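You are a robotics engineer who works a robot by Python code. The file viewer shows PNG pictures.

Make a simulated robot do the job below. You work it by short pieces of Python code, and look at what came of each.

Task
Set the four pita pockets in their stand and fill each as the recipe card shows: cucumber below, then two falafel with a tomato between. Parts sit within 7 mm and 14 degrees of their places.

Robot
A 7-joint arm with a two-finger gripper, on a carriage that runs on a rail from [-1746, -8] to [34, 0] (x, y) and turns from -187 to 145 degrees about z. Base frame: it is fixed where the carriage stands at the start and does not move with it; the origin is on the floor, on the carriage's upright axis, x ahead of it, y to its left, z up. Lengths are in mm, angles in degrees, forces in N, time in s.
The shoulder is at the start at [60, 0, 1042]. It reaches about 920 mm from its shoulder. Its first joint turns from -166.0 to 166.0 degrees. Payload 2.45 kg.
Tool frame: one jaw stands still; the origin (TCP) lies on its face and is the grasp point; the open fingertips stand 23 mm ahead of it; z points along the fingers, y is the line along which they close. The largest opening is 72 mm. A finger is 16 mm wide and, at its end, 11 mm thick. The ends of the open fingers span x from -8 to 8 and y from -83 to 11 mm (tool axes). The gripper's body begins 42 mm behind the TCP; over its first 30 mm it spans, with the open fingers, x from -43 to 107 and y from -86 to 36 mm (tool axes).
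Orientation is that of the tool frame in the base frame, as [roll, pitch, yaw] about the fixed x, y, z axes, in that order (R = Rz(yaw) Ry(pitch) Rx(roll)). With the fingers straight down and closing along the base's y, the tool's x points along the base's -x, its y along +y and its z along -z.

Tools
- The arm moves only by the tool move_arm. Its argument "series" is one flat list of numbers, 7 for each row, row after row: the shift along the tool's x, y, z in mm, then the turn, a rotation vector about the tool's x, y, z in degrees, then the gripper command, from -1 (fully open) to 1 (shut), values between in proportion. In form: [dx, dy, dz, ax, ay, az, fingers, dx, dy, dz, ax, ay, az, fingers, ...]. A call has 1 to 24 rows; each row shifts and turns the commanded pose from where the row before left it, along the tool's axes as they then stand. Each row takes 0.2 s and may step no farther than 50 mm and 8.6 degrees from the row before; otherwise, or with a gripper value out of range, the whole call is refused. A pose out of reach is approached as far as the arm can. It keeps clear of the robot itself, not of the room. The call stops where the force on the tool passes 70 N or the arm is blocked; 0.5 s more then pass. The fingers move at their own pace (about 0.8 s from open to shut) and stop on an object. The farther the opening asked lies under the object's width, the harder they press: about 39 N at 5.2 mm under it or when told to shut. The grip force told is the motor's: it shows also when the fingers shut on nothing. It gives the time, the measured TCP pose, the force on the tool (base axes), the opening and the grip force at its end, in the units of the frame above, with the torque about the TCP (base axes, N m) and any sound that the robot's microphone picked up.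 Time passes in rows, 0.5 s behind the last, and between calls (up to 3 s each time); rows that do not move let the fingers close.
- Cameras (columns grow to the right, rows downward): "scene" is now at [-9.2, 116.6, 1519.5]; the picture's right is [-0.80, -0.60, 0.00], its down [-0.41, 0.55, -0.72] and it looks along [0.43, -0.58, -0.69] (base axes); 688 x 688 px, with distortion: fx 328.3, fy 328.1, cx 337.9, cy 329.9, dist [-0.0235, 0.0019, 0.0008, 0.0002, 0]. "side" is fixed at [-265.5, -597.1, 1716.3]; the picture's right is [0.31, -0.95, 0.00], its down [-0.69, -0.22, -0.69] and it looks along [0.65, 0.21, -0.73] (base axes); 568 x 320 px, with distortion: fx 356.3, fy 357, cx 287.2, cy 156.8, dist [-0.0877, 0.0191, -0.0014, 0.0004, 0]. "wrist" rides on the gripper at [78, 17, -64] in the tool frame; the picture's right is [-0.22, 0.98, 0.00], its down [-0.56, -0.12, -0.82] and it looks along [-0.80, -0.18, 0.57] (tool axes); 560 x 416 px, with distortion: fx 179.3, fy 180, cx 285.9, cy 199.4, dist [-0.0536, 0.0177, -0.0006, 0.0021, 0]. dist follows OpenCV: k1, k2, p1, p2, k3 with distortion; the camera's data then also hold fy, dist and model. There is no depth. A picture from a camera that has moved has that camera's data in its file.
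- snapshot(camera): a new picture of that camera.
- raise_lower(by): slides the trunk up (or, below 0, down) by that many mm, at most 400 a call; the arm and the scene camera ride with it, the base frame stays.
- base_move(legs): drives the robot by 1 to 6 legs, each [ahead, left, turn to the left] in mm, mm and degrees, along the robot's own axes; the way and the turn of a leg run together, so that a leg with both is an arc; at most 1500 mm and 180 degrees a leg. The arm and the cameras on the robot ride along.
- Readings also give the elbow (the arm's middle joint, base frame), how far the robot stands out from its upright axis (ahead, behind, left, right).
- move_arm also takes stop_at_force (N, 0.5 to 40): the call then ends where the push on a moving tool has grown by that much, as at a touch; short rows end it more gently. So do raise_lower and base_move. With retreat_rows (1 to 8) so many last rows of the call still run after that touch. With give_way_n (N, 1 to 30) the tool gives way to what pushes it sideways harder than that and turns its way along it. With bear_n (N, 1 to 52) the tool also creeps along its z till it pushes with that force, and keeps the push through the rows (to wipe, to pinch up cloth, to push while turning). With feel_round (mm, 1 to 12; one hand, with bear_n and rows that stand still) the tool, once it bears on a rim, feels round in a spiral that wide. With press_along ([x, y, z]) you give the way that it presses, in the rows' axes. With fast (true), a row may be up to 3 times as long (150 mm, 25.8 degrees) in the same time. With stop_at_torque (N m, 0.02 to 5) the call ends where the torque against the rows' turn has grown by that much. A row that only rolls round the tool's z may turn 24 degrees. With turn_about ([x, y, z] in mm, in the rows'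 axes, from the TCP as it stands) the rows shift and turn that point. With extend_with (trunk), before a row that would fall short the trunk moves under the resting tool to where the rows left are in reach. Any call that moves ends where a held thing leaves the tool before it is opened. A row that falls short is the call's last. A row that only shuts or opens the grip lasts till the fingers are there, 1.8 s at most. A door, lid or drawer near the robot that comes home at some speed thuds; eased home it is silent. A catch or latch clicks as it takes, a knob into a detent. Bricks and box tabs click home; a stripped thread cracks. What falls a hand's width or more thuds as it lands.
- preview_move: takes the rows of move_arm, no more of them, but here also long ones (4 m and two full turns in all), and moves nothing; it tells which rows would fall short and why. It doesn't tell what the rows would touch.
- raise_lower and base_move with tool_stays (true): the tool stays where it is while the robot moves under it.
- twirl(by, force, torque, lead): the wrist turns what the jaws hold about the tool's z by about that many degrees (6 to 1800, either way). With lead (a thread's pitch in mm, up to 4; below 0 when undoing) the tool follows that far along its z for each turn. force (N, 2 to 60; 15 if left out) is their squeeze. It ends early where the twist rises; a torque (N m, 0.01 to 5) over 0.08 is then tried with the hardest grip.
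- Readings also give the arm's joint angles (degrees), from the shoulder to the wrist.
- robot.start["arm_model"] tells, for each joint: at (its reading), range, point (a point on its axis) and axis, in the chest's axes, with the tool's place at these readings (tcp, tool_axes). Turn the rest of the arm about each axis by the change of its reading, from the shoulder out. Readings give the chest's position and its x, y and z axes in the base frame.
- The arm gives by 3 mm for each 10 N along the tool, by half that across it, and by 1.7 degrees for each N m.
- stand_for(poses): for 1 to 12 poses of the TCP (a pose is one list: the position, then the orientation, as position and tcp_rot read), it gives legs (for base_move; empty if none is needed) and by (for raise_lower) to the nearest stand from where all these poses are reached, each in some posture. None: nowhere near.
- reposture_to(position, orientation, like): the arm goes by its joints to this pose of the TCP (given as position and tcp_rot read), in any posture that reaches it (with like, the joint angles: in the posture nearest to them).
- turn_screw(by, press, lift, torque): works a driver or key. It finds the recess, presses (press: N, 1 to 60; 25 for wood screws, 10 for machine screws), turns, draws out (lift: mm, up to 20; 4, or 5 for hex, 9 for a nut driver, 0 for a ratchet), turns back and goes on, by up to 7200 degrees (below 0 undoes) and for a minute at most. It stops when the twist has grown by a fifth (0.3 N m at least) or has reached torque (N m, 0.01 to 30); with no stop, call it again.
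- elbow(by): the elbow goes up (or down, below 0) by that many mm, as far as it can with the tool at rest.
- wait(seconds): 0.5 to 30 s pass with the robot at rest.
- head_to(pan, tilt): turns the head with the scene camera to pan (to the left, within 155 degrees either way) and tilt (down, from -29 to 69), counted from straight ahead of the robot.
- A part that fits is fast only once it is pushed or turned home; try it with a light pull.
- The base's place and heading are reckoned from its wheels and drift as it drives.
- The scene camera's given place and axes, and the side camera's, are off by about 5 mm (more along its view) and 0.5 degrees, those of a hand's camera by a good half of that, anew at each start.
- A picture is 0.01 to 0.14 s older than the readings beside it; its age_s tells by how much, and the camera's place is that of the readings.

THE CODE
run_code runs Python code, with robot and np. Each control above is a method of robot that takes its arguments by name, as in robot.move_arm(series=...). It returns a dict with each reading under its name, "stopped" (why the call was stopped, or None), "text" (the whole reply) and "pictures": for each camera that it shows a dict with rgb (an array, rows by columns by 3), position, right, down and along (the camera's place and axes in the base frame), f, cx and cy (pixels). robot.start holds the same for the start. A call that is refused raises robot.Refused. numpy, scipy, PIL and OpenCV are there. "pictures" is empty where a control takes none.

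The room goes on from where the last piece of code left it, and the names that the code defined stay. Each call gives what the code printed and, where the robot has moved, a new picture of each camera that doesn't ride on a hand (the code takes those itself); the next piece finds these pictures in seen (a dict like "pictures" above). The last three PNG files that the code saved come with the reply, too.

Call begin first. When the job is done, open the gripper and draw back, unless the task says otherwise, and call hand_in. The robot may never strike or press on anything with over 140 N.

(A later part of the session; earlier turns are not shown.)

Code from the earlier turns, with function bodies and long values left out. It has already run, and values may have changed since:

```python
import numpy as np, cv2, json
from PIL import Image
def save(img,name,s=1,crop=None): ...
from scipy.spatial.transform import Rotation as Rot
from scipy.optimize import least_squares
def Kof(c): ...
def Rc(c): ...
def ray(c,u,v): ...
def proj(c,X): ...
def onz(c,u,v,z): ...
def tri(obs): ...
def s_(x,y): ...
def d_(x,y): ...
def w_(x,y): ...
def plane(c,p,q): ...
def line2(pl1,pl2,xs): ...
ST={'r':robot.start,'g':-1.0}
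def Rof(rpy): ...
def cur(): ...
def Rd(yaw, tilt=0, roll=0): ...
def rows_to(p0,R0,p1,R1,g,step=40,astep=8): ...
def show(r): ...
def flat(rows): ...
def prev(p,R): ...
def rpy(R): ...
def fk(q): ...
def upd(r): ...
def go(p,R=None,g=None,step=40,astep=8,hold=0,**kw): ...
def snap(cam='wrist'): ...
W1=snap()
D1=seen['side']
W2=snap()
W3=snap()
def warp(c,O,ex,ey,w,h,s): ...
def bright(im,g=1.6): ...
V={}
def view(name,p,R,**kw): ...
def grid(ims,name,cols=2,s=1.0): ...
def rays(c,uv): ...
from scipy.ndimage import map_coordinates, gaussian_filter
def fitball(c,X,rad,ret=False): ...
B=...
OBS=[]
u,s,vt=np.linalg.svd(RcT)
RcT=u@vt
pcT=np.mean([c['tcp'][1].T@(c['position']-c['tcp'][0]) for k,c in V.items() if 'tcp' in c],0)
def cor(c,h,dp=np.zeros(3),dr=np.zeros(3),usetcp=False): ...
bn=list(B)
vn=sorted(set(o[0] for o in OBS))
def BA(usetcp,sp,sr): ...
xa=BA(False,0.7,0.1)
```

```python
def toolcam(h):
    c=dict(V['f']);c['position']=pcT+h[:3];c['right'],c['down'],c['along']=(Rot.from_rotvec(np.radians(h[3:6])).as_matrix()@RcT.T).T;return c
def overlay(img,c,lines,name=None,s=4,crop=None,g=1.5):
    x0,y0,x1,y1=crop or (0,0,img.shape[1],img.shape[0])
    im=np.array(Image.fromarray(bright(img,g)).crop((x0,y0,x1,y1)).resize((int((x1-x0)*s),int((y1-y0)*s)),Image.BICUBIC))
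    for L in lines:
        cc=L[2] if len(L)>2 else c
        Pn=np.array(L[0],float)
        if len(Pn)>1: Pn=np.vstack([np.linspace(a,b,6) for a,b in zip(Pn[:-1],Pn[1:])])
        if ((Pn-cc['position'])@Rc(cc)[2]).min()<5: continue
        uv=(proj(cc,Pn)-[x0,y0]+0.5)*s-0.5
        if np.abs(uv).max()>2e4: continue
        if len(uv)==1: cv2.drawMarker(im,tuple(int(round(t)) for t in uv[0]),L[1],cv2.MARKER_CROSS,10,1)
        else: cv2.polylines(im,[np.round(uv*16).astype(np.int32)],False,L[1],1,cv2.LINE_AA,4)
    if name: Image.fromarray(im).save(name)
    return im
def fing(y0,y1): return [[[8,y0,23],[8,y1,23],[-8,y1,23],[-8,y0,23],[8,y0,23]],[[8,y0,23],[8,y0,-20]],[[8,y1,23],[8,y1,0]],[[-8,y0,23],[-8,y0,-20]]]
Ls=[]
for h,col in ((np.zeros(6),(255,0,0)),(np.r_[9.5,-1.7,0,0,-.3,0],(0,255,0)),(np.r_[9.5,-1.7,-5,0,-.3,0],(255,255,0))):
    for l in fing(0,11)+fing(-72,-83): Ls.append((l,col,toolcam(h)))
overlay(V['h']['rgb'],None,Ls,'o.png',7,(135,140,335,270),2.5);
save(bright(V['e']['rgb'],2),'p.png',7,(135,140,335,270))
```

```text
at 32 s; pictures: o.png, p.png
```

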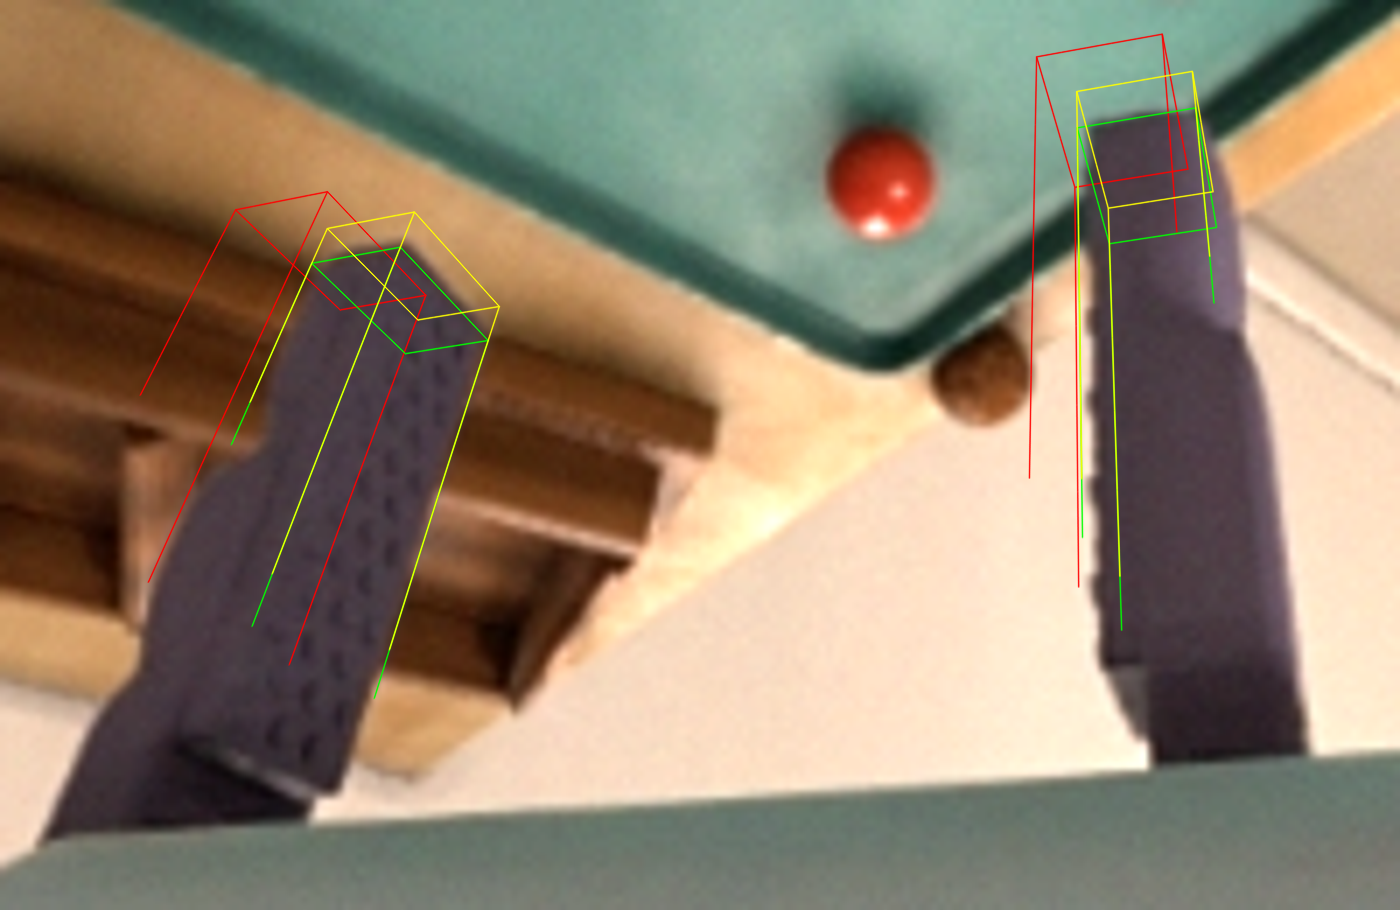

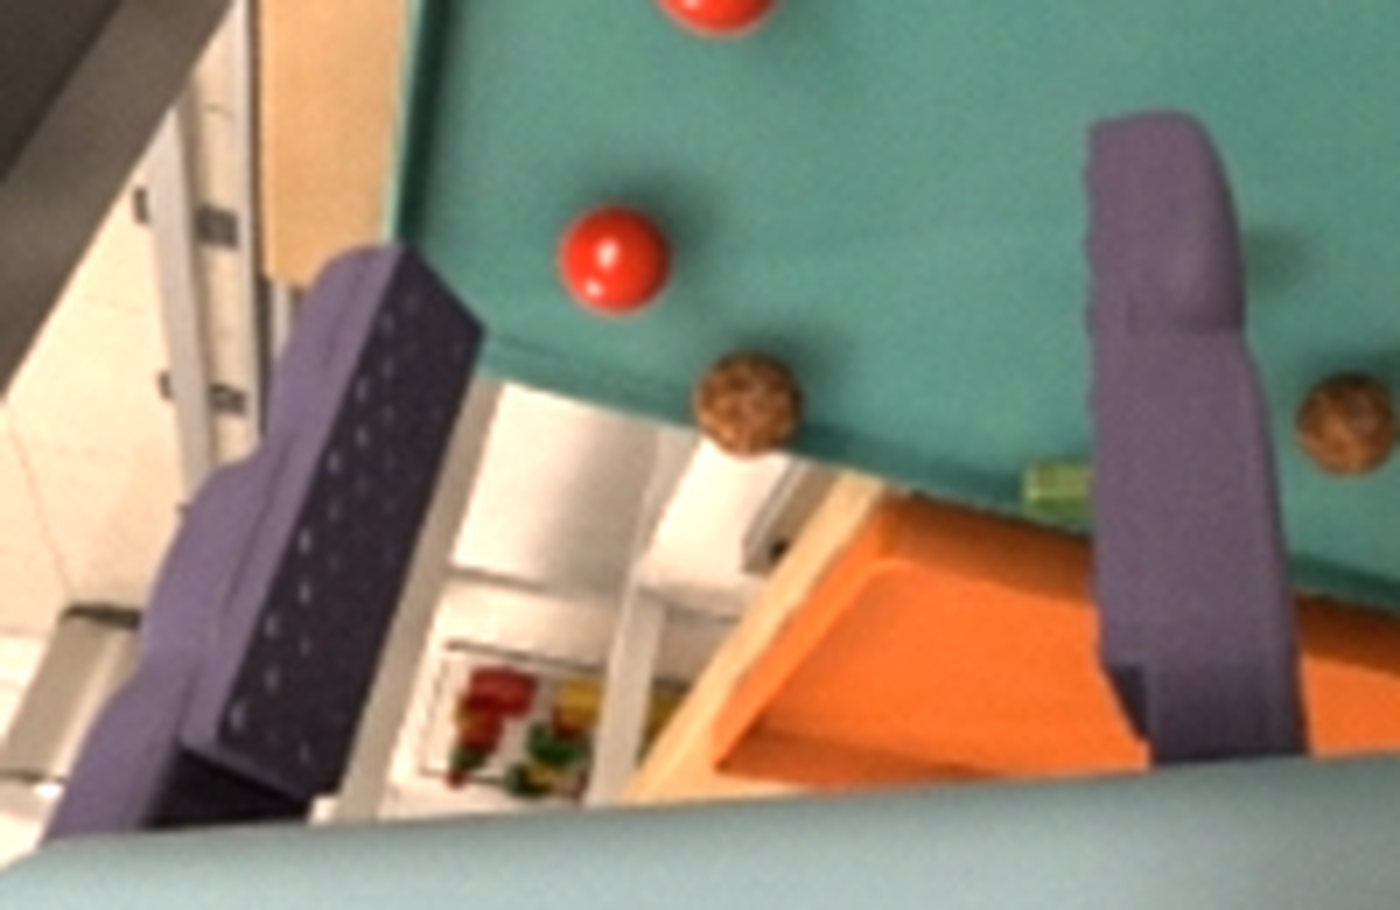

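```python
FO=[([8,0,23],(1090,125)),([8,-72,23],(405,243)),([-8,-72,23],(485,328))]
def avgcam(c):
    if 'tcp' not in c: return c
    a=cor(c,np.zeros(6));b=cor(c,np.zeros(6),usetcp=True);n=dict(c)
    n['position']=(a['position']+b['position'])/2
    for k in('right','down','along'):n[k]=(a[k]+b[k])/2
    return n
VA={k:avgcam(c) for k,c in V.items()}
def res(x):
    h=x[:6];X=x[6:6+3*len(bn)].reshape(-1,3);E=x[6+3*len(bn):].reshape(-1,6)
    C={k:cor(VA[k],h,E[i,:3],E[i,3:]) for i,k in enumerate(vn)}
    r=[(proj(C[k],X[bn.index(b)])[0]-uv)/0.15 for k,b,uv,a in OBS]
    tc=toolcam(h);r+=[(proj(tc,p)[0]-[135+(u+.5)/7-.5,140+(v+.5)/7-.5])/0.7 for p,(u,v) in FO]
    return np.r_[np.ravel(r),h[:3]/8,h[3:]/0.35,(E[:,:3]/.5).ravel(),(E[:,3:]/.08).ravel(),(X[:4,2]-X[:4,2].mean())/0.3,(X[4:,2]-X[4:,2].mean())/0.3]
s=least_squares(res,xa);H=s.x[:6];print(H,s.cost,s.fun[2*len(OBS):2*len(OBS)+6]*.7)
B=dict(zip(bn,s.x[6:6+3*len(bn)].reshape(-1,3)));print(B)
def CC(c): return cor(avgcam(c),H)
C={k:CC(c) for k,c in V.items()}
for k,b,uv,a in OBS[::3]: print(b,round(np.sin(a)*np.linalg.norm(B[b]-C[k]['position']),1),end='; ')
def top(c,x0,x1,y0,y1,z,s=3,g=1.6,tick=20):
    # picture: x to the right, y up
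    im=bright(warp(c,[x0,y1,z],[1,0,0],[0,-1,0],x1-x0,y1-y0,s),g)
    for x in range(int(np.ceil(x0/tick)*tick),int(x1),tick):
        cv2.putText(im,str(x),(int((x-x0)*s)-12,12),0,0.35,(255,255,0),1)
        for y in range(int(np.ceil(y0/tick)*tick),int(y1),tick):
            cv2.circle(im,(int((x-x0)*s),int((y1-y)*s)),1,(0,255,255),-1)
    for y in range(int(np.ceil(y0/tick)*tick),int(y1),tick): cv2.putText(im,str(y),(0,int((y1-y)*s)+4),0,0.35,(255,255,0),1)
    return im
grid([top(C[k],530,760,-610,-290,900,2.4,2.5) for k in 'abc'],'g.png',3)
```

```text
[ 9.79 -2.26 -0.7   0.   -0.31 -0.16] 15.704917900428619 [-1.33 -0.25 -0.02 -0.26  0.95  0.96]
{'t1': array([ 433.04, -363.23,  873.96]), 't2': array([ 347.9 , -363.45,  873.97]), 't3': array([ 262.75, -363.98,  873.97]), 't4': array([ 177.85, -364.49,  873.97]), 'f3': array([ 389.74, -454.57,  875.33]), 'f4': array([ 344.75, -462.85,  875.26]), 'f5': array([ 336.5 , -409.77,  875.4 ]), 'f6': array([ 218.72, -485.35,  875.22]), 'f7': array([ 201.97, -546.29,  875.26]), 'f8': array([ 139.67, -405.54,  875.46])}
f6 13.0; f6 13.1; f4 13.3; t1 11.5; f5 13.3; f8 13.3; f4 13.4; t2 11.3; f4 13.3; t2 11.2; f3 13.0; f7 13.2; f3 13.1;
at 32 s; pictures: g.png
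```

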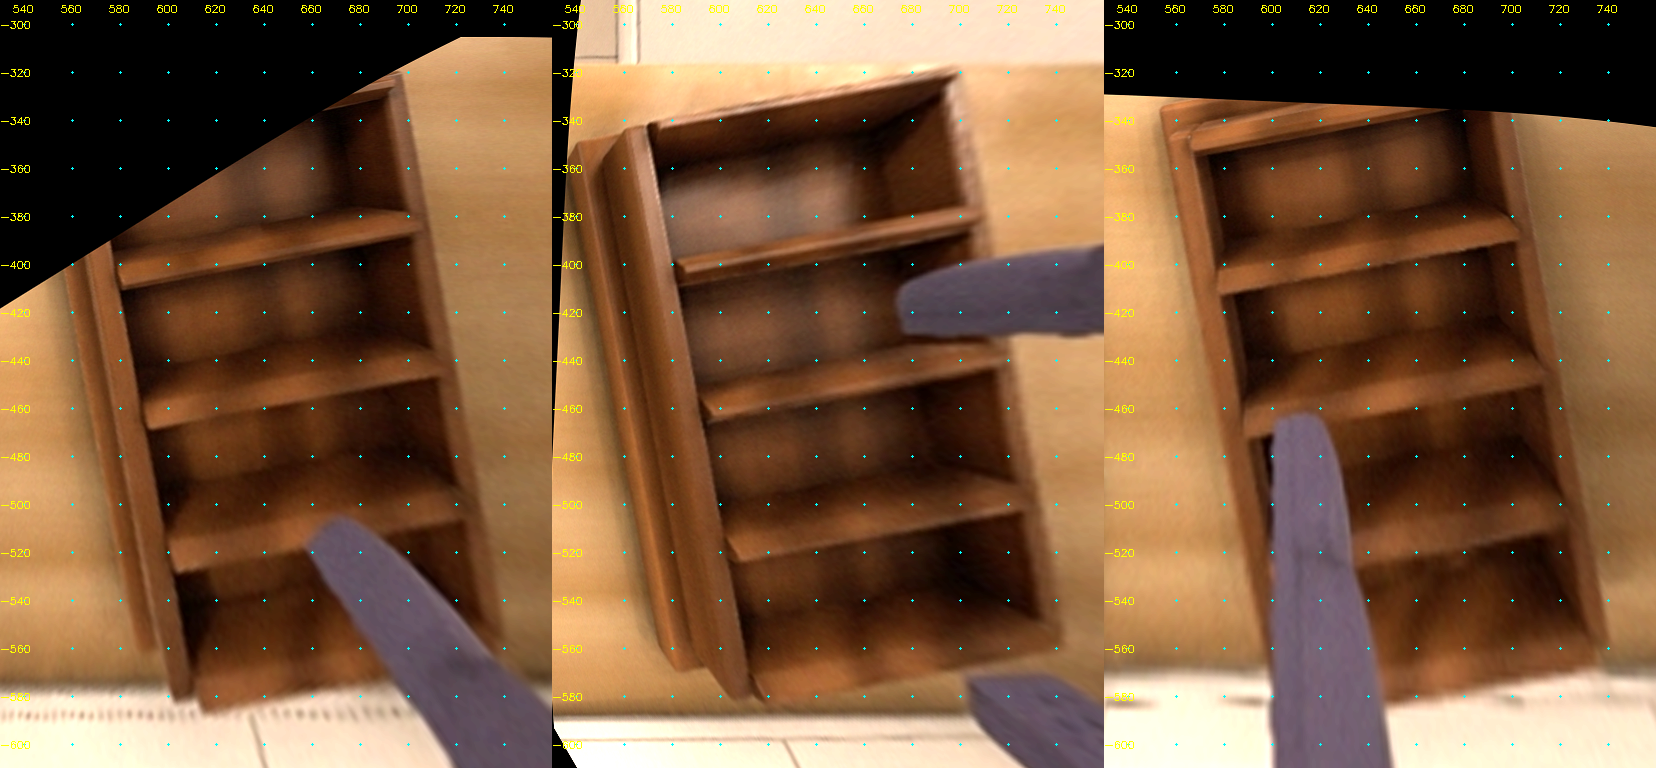

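```python
def rp(k,x,y,s=2.2): return (C[k],559-((x+.5)/s-.5),415-((y+.5)/s-.5))
E={}
for n,o in dict(d1f=[rp('a',333,702),rp('c',341,720),rp('b',516,542)],d1n=[rp('a',605,828),rp('c',647,656),rp('b',526,732)],
 d2f=[rp('a',432,607),rp('c',377,598),rp('b',605,530)],d2n=[rp('a',652,677),rp('c',614,560),rp('b',672,697)],
 d3f=[rp('a',497,546),rp('c',402,522),rp('b',690,515)],d3n=[rp('a',682,589),rp('b',797,665)],
 base1=[rp('b',329,893),rp('c',757,889)],base2=[rp('b',947,708),rp('a',722,563)],rail1=[rp('b',347,808),rp('c',731,838)],rail2=[rp('b',930,655),rp('a',712,541)]).items():
    X,e=tri(o);E[n]=X;print(n,X,e)
for i in '123':
    d=E['d'+i+'f']-E['d'+i+'n'];print((E['d'+i+'f']+E['d'+i+'n'])/2,np.linalg.norm(d),np.degrees(np.arctan2(d[1],d[0])))
d=E['base1']-E['base2'];print(np.linalg.norm(d),np.degrees(np.arctan2(-d[0],d[1])))
d=E['rail1']-E['rail2'];print(np.linalg.norm(d),np.degrees(np.arctan2(-d[0],d[1])))
```

```text
d1f [ 695.81 -382.9   909.29] [array([ 0. , -0.3]), array([-1. , -1.6]), array([-0.8,  1.2])]
d1n [ 577.86 -405.27  910.97] [array([ 1.3, -3.2]), array([-1. ,  0.4]), array([-2.1,  1.6])]
d2f [ 705.37 -438.73  909.35] [array([-0. , -0.4]), array([-1. , -1.6]), array([-0.8,  1.6])]
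d2n [ 588.41 -459.6   911.08] [array([ 0.5, -1.8]), array([-0.8, -0.1]), array([-1.5,  2.1])]
d3f [ 714.71 -495.28  909.8 ] [array([-0.2,  0.4]), array([-0.3, -0.9]), array([-0.1,  0.5])]
d3n [ 595.52 -510.84  914.94] [array([-0.5, -1.4]), array([-0.6,  1.8])]
base1 [ 547.38 -338.32  876.52] [array([ 0.3, -0.3]), array([0.3, 0.2])]
base2 [ 595.18 -589.98  876.33] [array([-0.2,  0.9]), array([-0.2, -0.6])]
rail1 [ 559.07 -346.43  903.16] [array([ 0.3, -0.2]), array([0.3, 0.2])]
rail2 [ 600.91 -575.33  904.41] [array([ 0.1, -0.4]), array([0.1, 0.3])]
[ 636.84 -394.08  910.13] 120.06633037483907 10.740830335045166
[ 646.89 -449.16  910.22] 118.81206183477522 10.117860265885227
[ 655.11 -503.06  912.37] 120.30894911193062 7.43655346288724
256.1582052603958 10.754918241317595
232.70122024221334 10.356819290490478
at 32 s; pictures: none, as the robot has not moved
```

```python
def look(name,p,R,**kw):
    c=view(name,p,R,**kw);C[name]=CC(c);return C[name]
go([300,-480,1050],Rd(140,0))
c=look('j',[385,-640,1050],Rd(105,0))
c=look('k',[300,-660,1030],Rd(180,0))
c=look('l',[220,-660,1030],Rd(100,5))
for k in 'jkl': save(bright(C[k]['rgb'][:260],1.3),k+'.png',2.5)
```

```text
t 33.3 pos [300.1, -480.0, 1051.0] rot [-179.8, -0.1, 139.9] F [0.3, 0.1, 0.7] w 72.0 gf 0.0 J [75.2, 33.6, 12.9, 98.0, -24.9, 57.7, -33.5] stop None 
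   err [0.1 0.  1. ] [-0.09  0.21 -0.1 ]
t 34.8 pos [384.5, -637.8, 1052.5] rot [-180.0, -0.2, 104.7] F [0.2, 0.0, -0.3] w 72.0 gf 0.1 J [65.4, 62.2, 0.5, 38.0, -29.5, 95.9, -18.8] stop None 
   err [-0.5  2.2  2.5] [ 0.19  0.05 -0.3 ]
t 37.8 pos [302.9, -661.6, 1027.3] rot [179.9, -0.1, -179.7] F [-1.1, 0.2, 0.3] w 72.0 gf 0.1 J [77.7, 61.2, 15.6, 45.8, -40.1, 88.5, -92.4] stop None 
   err [ 2.9 -1.6 -2.7] [0.1 0.1 0.3]
t 41.1 pos [218.0, -658.3, 1029.4] rot [179.8, -5.0, 99.8] F [0.6, 0.3, 0.1] w 72.0 gf 0.0 J [79.1, 58.6, -0.3, 49.9, -26.4, 91.2, -26.4] stop None 
   err [-2.   1.7 -0.6] [ 0.03 -0.2  -0.22]
at 42 s; pictures: scene, side, j.png, k.png, l.png
```

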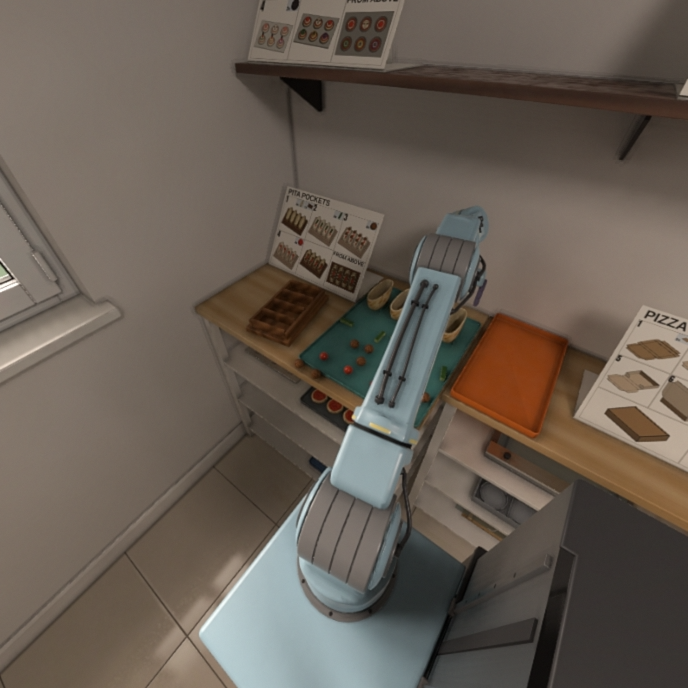

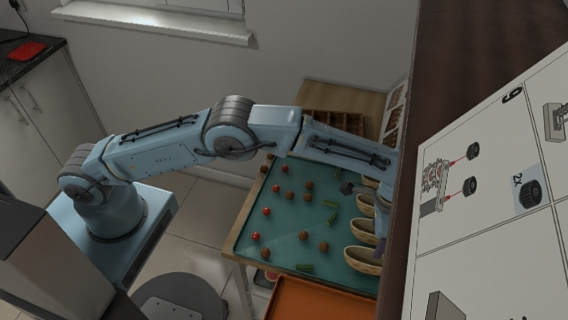

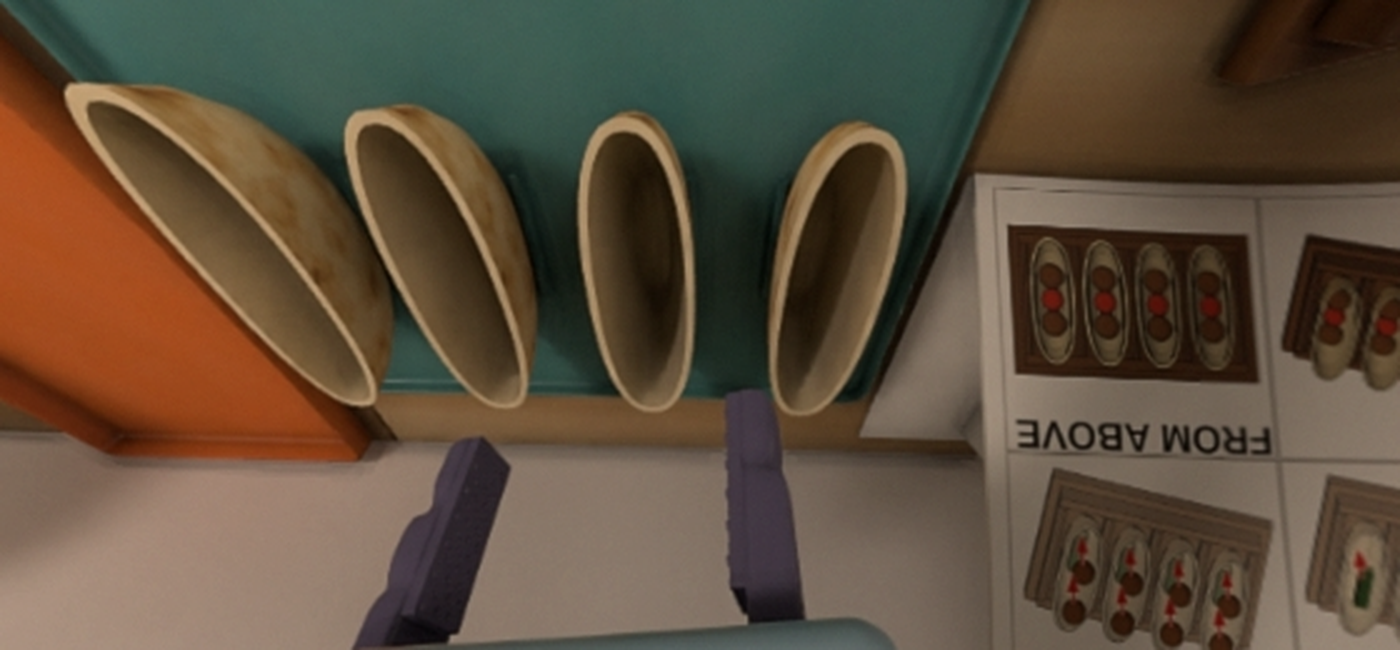

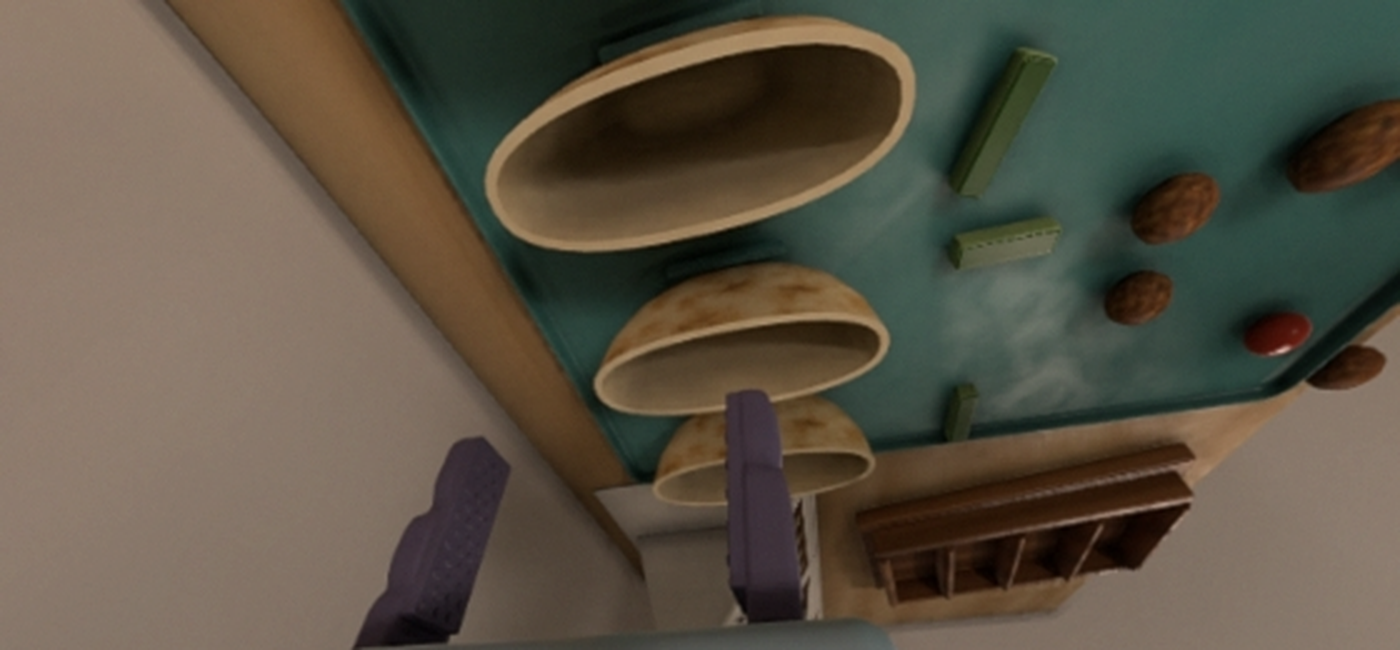

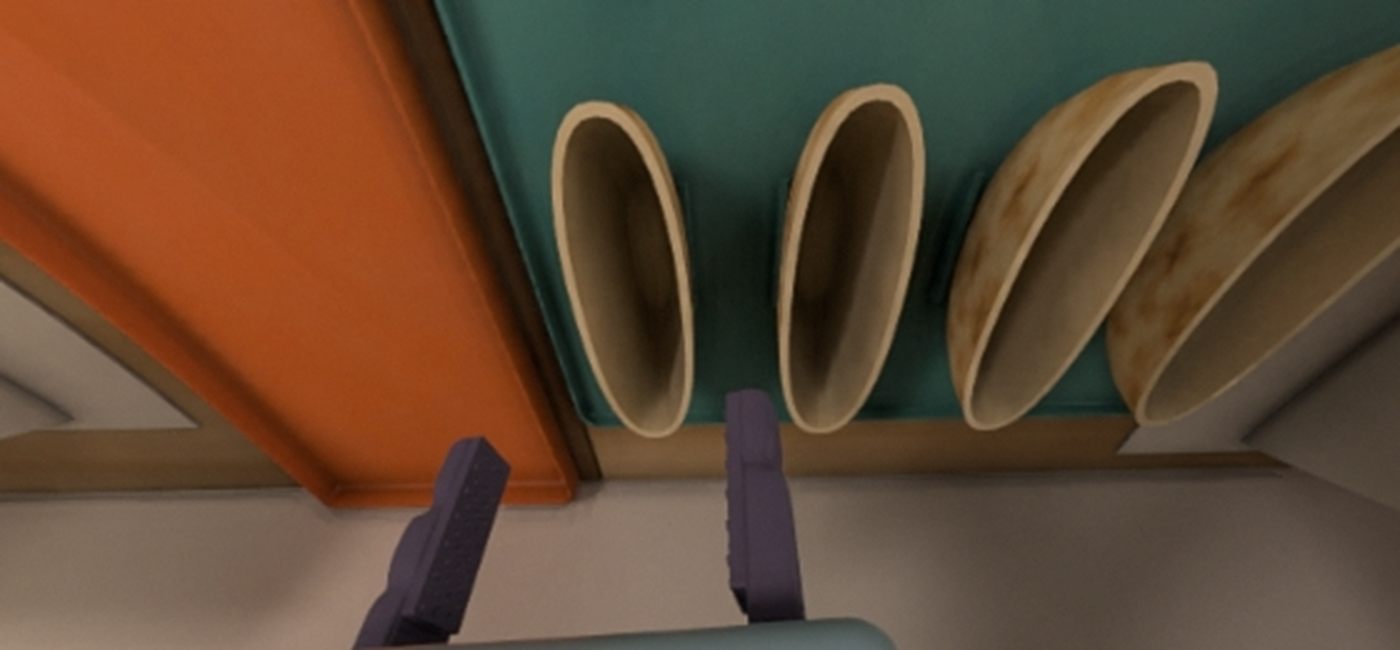

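```python
def ell(cx,cy,z,yaw,a,b,n=60,tx=0,ty=0):
    t=np.linspace(0,2*np.pi,n+1);Pn=np.c_[a*np.cos(t),b*np.sin(t),0*t]
    return Pn@(Rot.from_euler('z',yaw,degrees=True)*Rot.from_euler('xy',[tx,ty],degrees=True)).as_matrix().T+[cx,cy,z]
def samp(c,X,sig):
    key='_g%.1f'%sig
    if key not in c: c[key]=gaussian_filter(c['rgb'][...,0].astype(float),sig)
    uv=proj(c,X);return map_coordinates(c[key],[uv[:,1],uv[:,0]],order=1,mode='nearest')
from scipy.optimize import minimize
def rimscore(x,cs,sig,tx=0,ty=0):
    s=0
    for c in cs:
        m=samp(c,ell(*x,tx=tx,ty=ty),sig);i=samp(c,ell(*x[:4],x[4]-3.5,x[5]-3.5,tx=tx,ty=ty),sig);o=samp(c,ell(*x[:4],x[4]+3.5,x[5]+3.5,tx=tx,ty=ty),sig)
        s+=np.mean(m-0.5*(i+o))
    return -s
PIT={}
for n,x,ks in (('p1',433,'jl'),('p2',348,'jkl'),('p3',263,'jkl'),('p4',178,'jl')):
    best=None
    for z in (926,932,938):
      for dy in (-4,0,4):
        x0=np.array([x,-662+dy,z,90,66,21.]);cs=[C[k] for k in ks]
        for sig in (1.5,0.6):
            s=minimize(rimscore,x0,args=(cs,sig),method='Powell',options=dict(xtol=0.05,ftol=1e-3,direc=np.eye(6)*0.5));x0=s.x
        if best is None or s.fun<best.fun:best=s
    PIT[n]=best.x;print(n,best.x,best.fun)
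for k in 'jkl':
    overlay(C[k]['rgb'],C[k],[(ell(*x),(255,0,0)) for x in PIT.values()],k+'.png',2.6,(0,0,560,220))
```

```text
p1 [ 433.52 -665.67  929.08   90.08   66.87   23.1 ] -56.87789838027719
p2 [ 348.85 -666.06  928.63   89.94   66.96   23.05] -129.13808747755073
p3 [ 264.05 -666.66  928.35   90.25   67.12   23.21] -163.98798151612294
p4 [ 179.42 -666.19  928.52   90.3    66.62   23.07] -100.1673827698665
at 42 s; pictures: j.png, k.png, l.png
```

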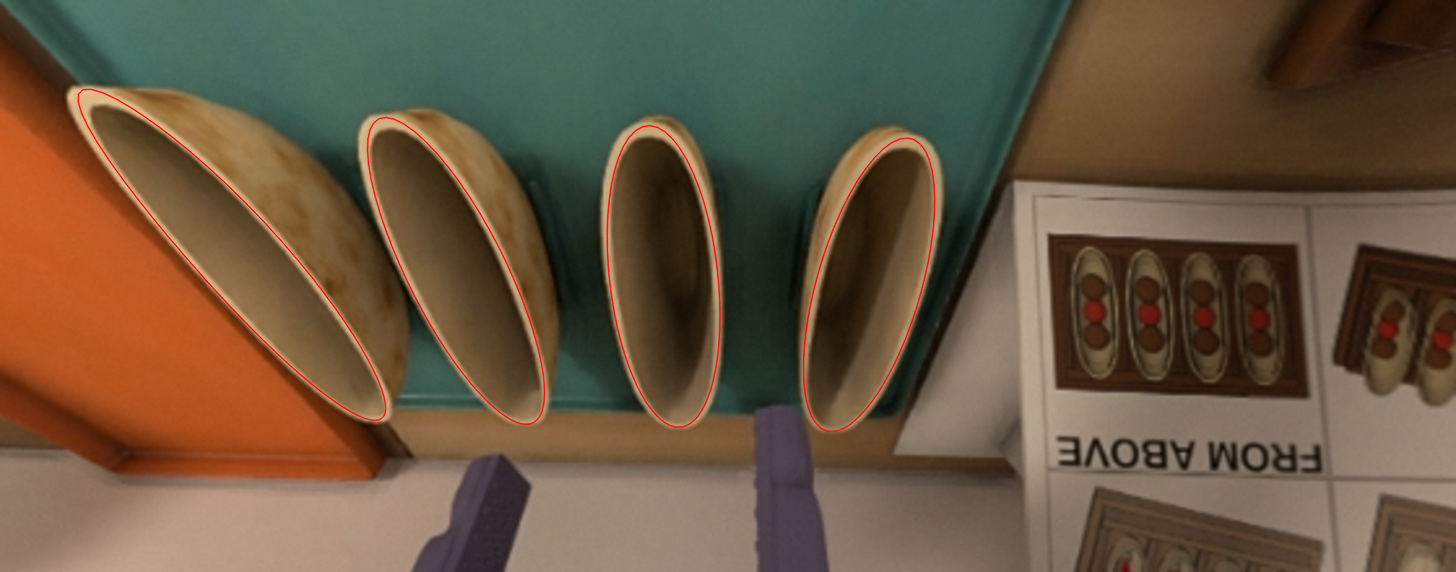

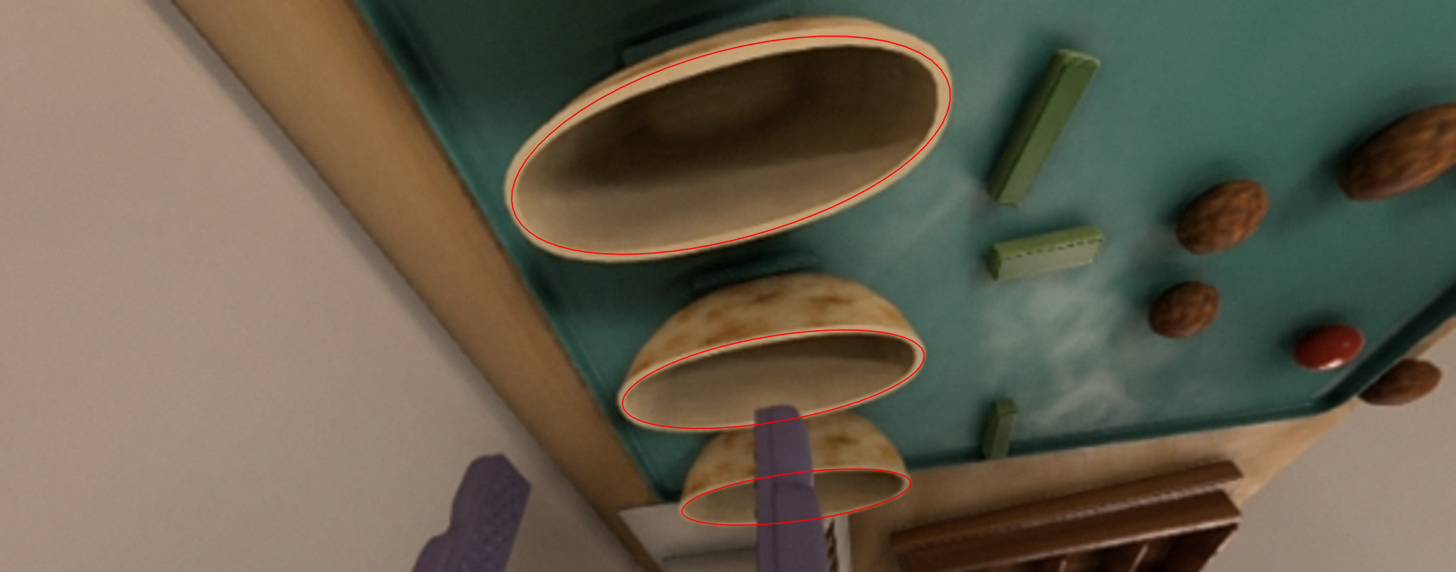

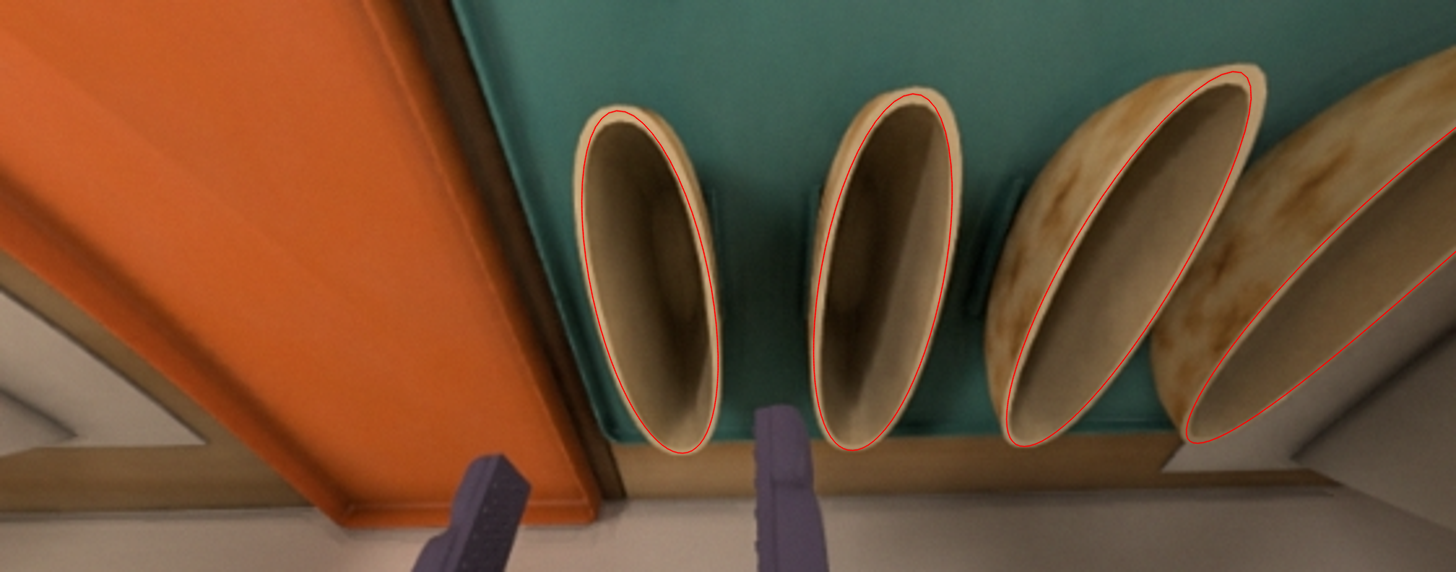

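```python
C['w3']=CC(W3);C['w2']=CC(W2)
def shell(x,a,b,c,ds): return [(ell(x[0],x[1],x[2]-d,x[3],a*np.sqrt(1-(d/c)**2),b*np.sqrt(1-(d/c)**2)),(255,0,0)) for d in ds]
ims=[]
overlay(C['l']['rgb'],C['l'],shell(PIT['p2'],69.5,25.3,72,[0,15,30,45,55,62,66])+shell(PIT['p1'],69.5,25.3,72,[0,15,30,45,55,62,66]),'l.png',6,(350,10,560,190),2)
overlay(C['k']['rgb'],C['k'],shell(PIT['p2'],69.5,25.3,72,[0,15,30,45,55,62,66])+[(ell(*PIT['p3'][:2],866.5,90,28,10),(0,255,0))],'k.png',7,(185,0,385,180),2.6)
grid([top(C[k],270,490,-600,-500,873,5,1.6,10) for k in 'dka'],'g.png',1)
```

```text
at 42 s; pictures: l.png, k.png, g.png
```

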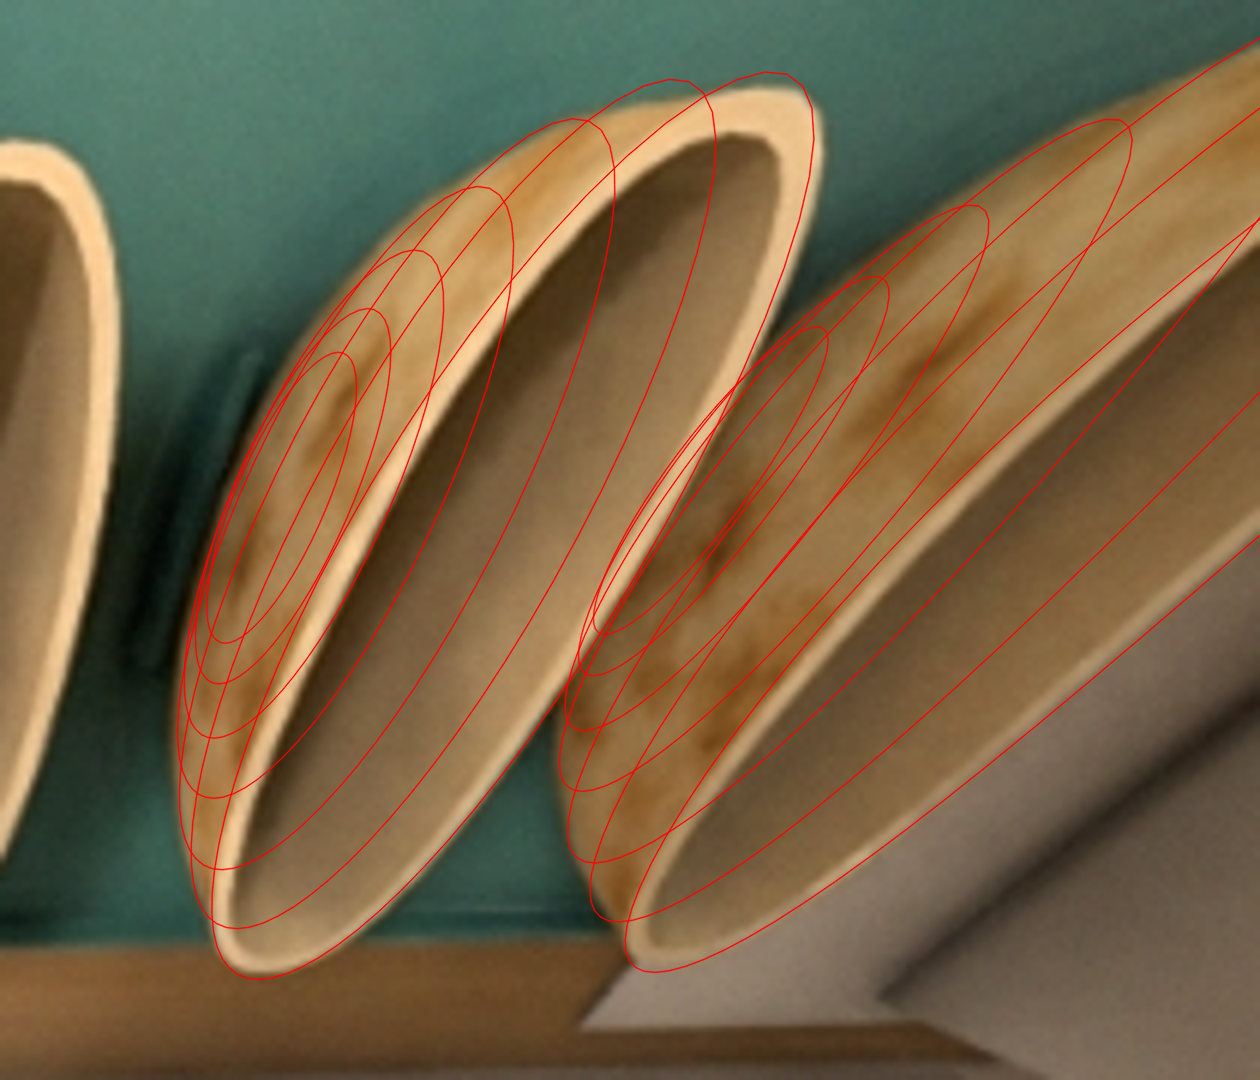

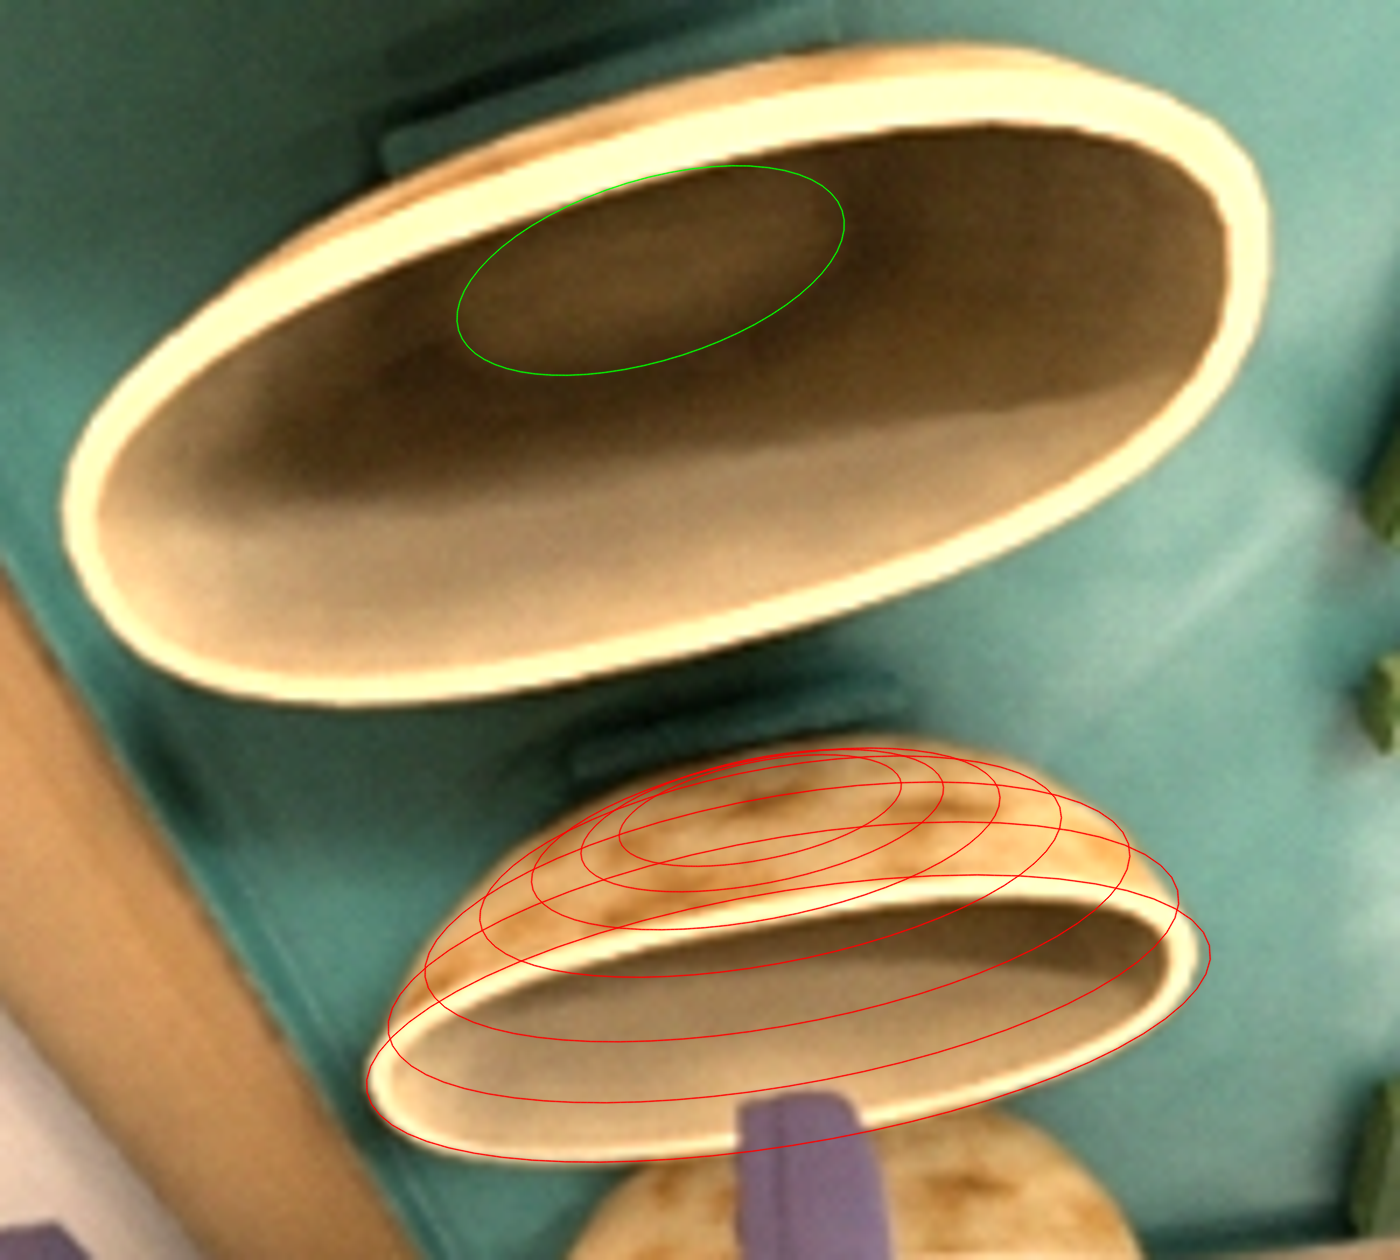

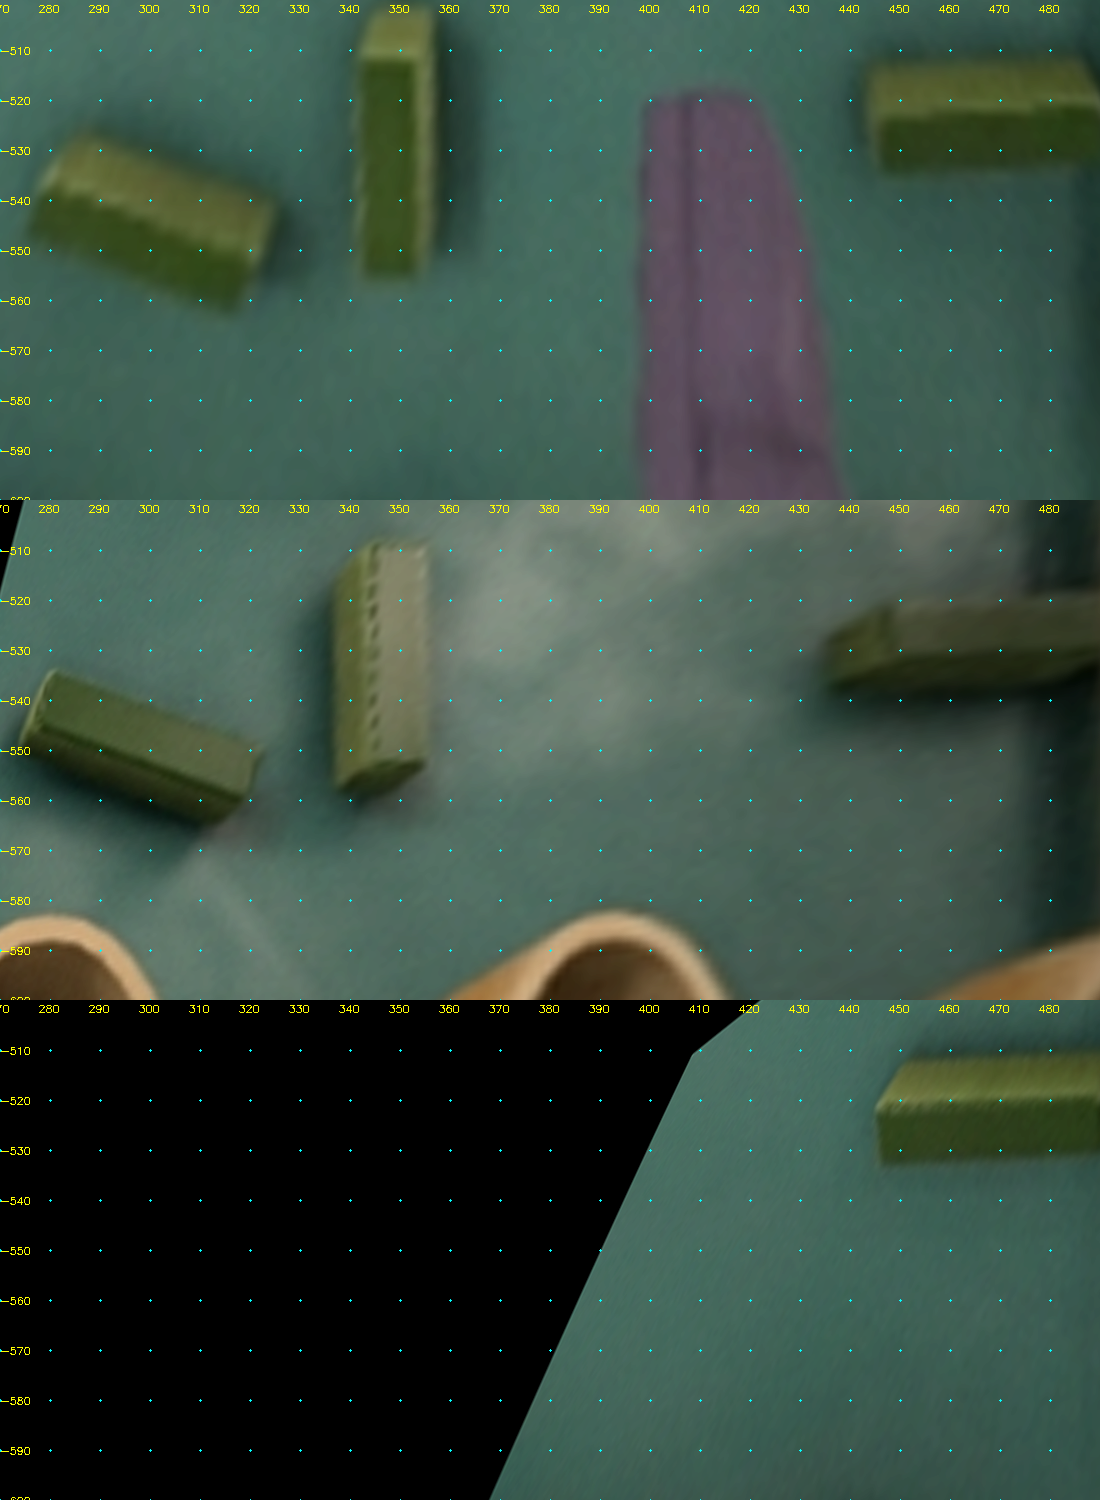

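```python
go([420,-480,1060],Rd(150,-10))
SA=10.5;SC=np.array([647,-449.5,0])
def uvw():
    a=np.radians(SA);return np.array([np.cos(a),np.sin(a),0]),np.array([-np.sin(a),np.cos(a),0])
U,Vv=uvw();Z=np.array([0,0,1.])
def slot(i,u=0,v=0,z=0): return SC+U*u+Vv*(84-56*(i-1)+v)+Z*z
def wd(p,R):
    w=np.array(p)-181.6*R[:,2];return np.linalg.norm(w-(np.array(ST['r']['chest position'])+60*np.array(ST['r']['chest axes'][0])))
for t in (15,20,25,30):
    R=Rd(180+SA,-t);p=slot(4,0,25,940);print(t,wd(p,R));prev(p,R)
for t,ro in ((5,5),(8,8),(8,12),(10,15)):
    R=Rd(90+SA,-t,ro);print(R[:,2]@U,R[:,2]@Vv,R[:,1]@U);p=slot(4,0,0,890)+R@[0,22.5,-23];print(t,wd(p,R));prev(p,R)
    R=Rd(-90+SA,t,-ro);p=slot(4,0,0,890)+R@[0,22.5,-23];print(t,wd(p,R))
```

```text
t 43.4 pos [419.1, -478.3, 1063.9] rot [-180.0, 9.9, 150.3] F [-0.5, 0.4, 0.2] w 72.0 gf 0.1 J [68.2, 36.9, 17.3, 90.6, -22.5, 52.4, -33.5] stop None 
   err [-0.9  1.7  3.9] [0.05 0.09 0.3 ]
15 732.6470502374469
would fall short: row 4 (row 4: the arm is stretched; short by 3.0 mm and 0.0 degrees; no clear posture reaches the last pose from here; it does with the tool turned by [-29.0, -5.0, -8.0] degrees about the base axes; with extend_with the robot looks for a place from which the rows are in reach)
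20 724.0484353681503
every row is in reach
25 715.9393040416936
every row is in reach
30 708.3991957635628
every row is in reach
-0.08715574274765821 -0.0868240888334652 0.9961946980917459
5 791.1319787966416
would fall short: row 4 (row 4: the arm is stretched; short by 69.0 mm and 11.0 degrees; no clear posture reaches the last pose from here; with extend_with the robot looks for a place from which the rows are in reach)
5 763.0315099710476
-0.13917310096006544 -0.1378186779084996 0.9902680687415703
8 790.1730002955346
would fall short: row 4 (row 4: the arm is stretched; short by 67.0 mm and 10.0 degrees; no clear posture reaches the last pose from here; with extend_with the robot looks for a place from which the rows are in reach)
8 761.1377390702024
-0.20791169081775931 -0.13613183479077173 0.9781476007338055
8 799.7104488057707
would fall short: row 4 (row 4: the arm is stretched; short by 75.0 mm and 13.0 degrees; no clear posture reaches the last pose from here; with extend_with the robot looks for a place from which the rows are in reach)
8 770.1871155289754
-0.2588190451025208 -0.16773125949652062 0.9659258262890682
10 802.0169544289906
would fall short: row 4 (row 4: the arm is stretched; short by 75.0 mm and 13.0 degrees; no clear posture reaches the last pose from here; with extend_with the robot looks for a place from which the rows are in reach)
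10 771.7343838182278
at 43 s; pictures: scene, side
```

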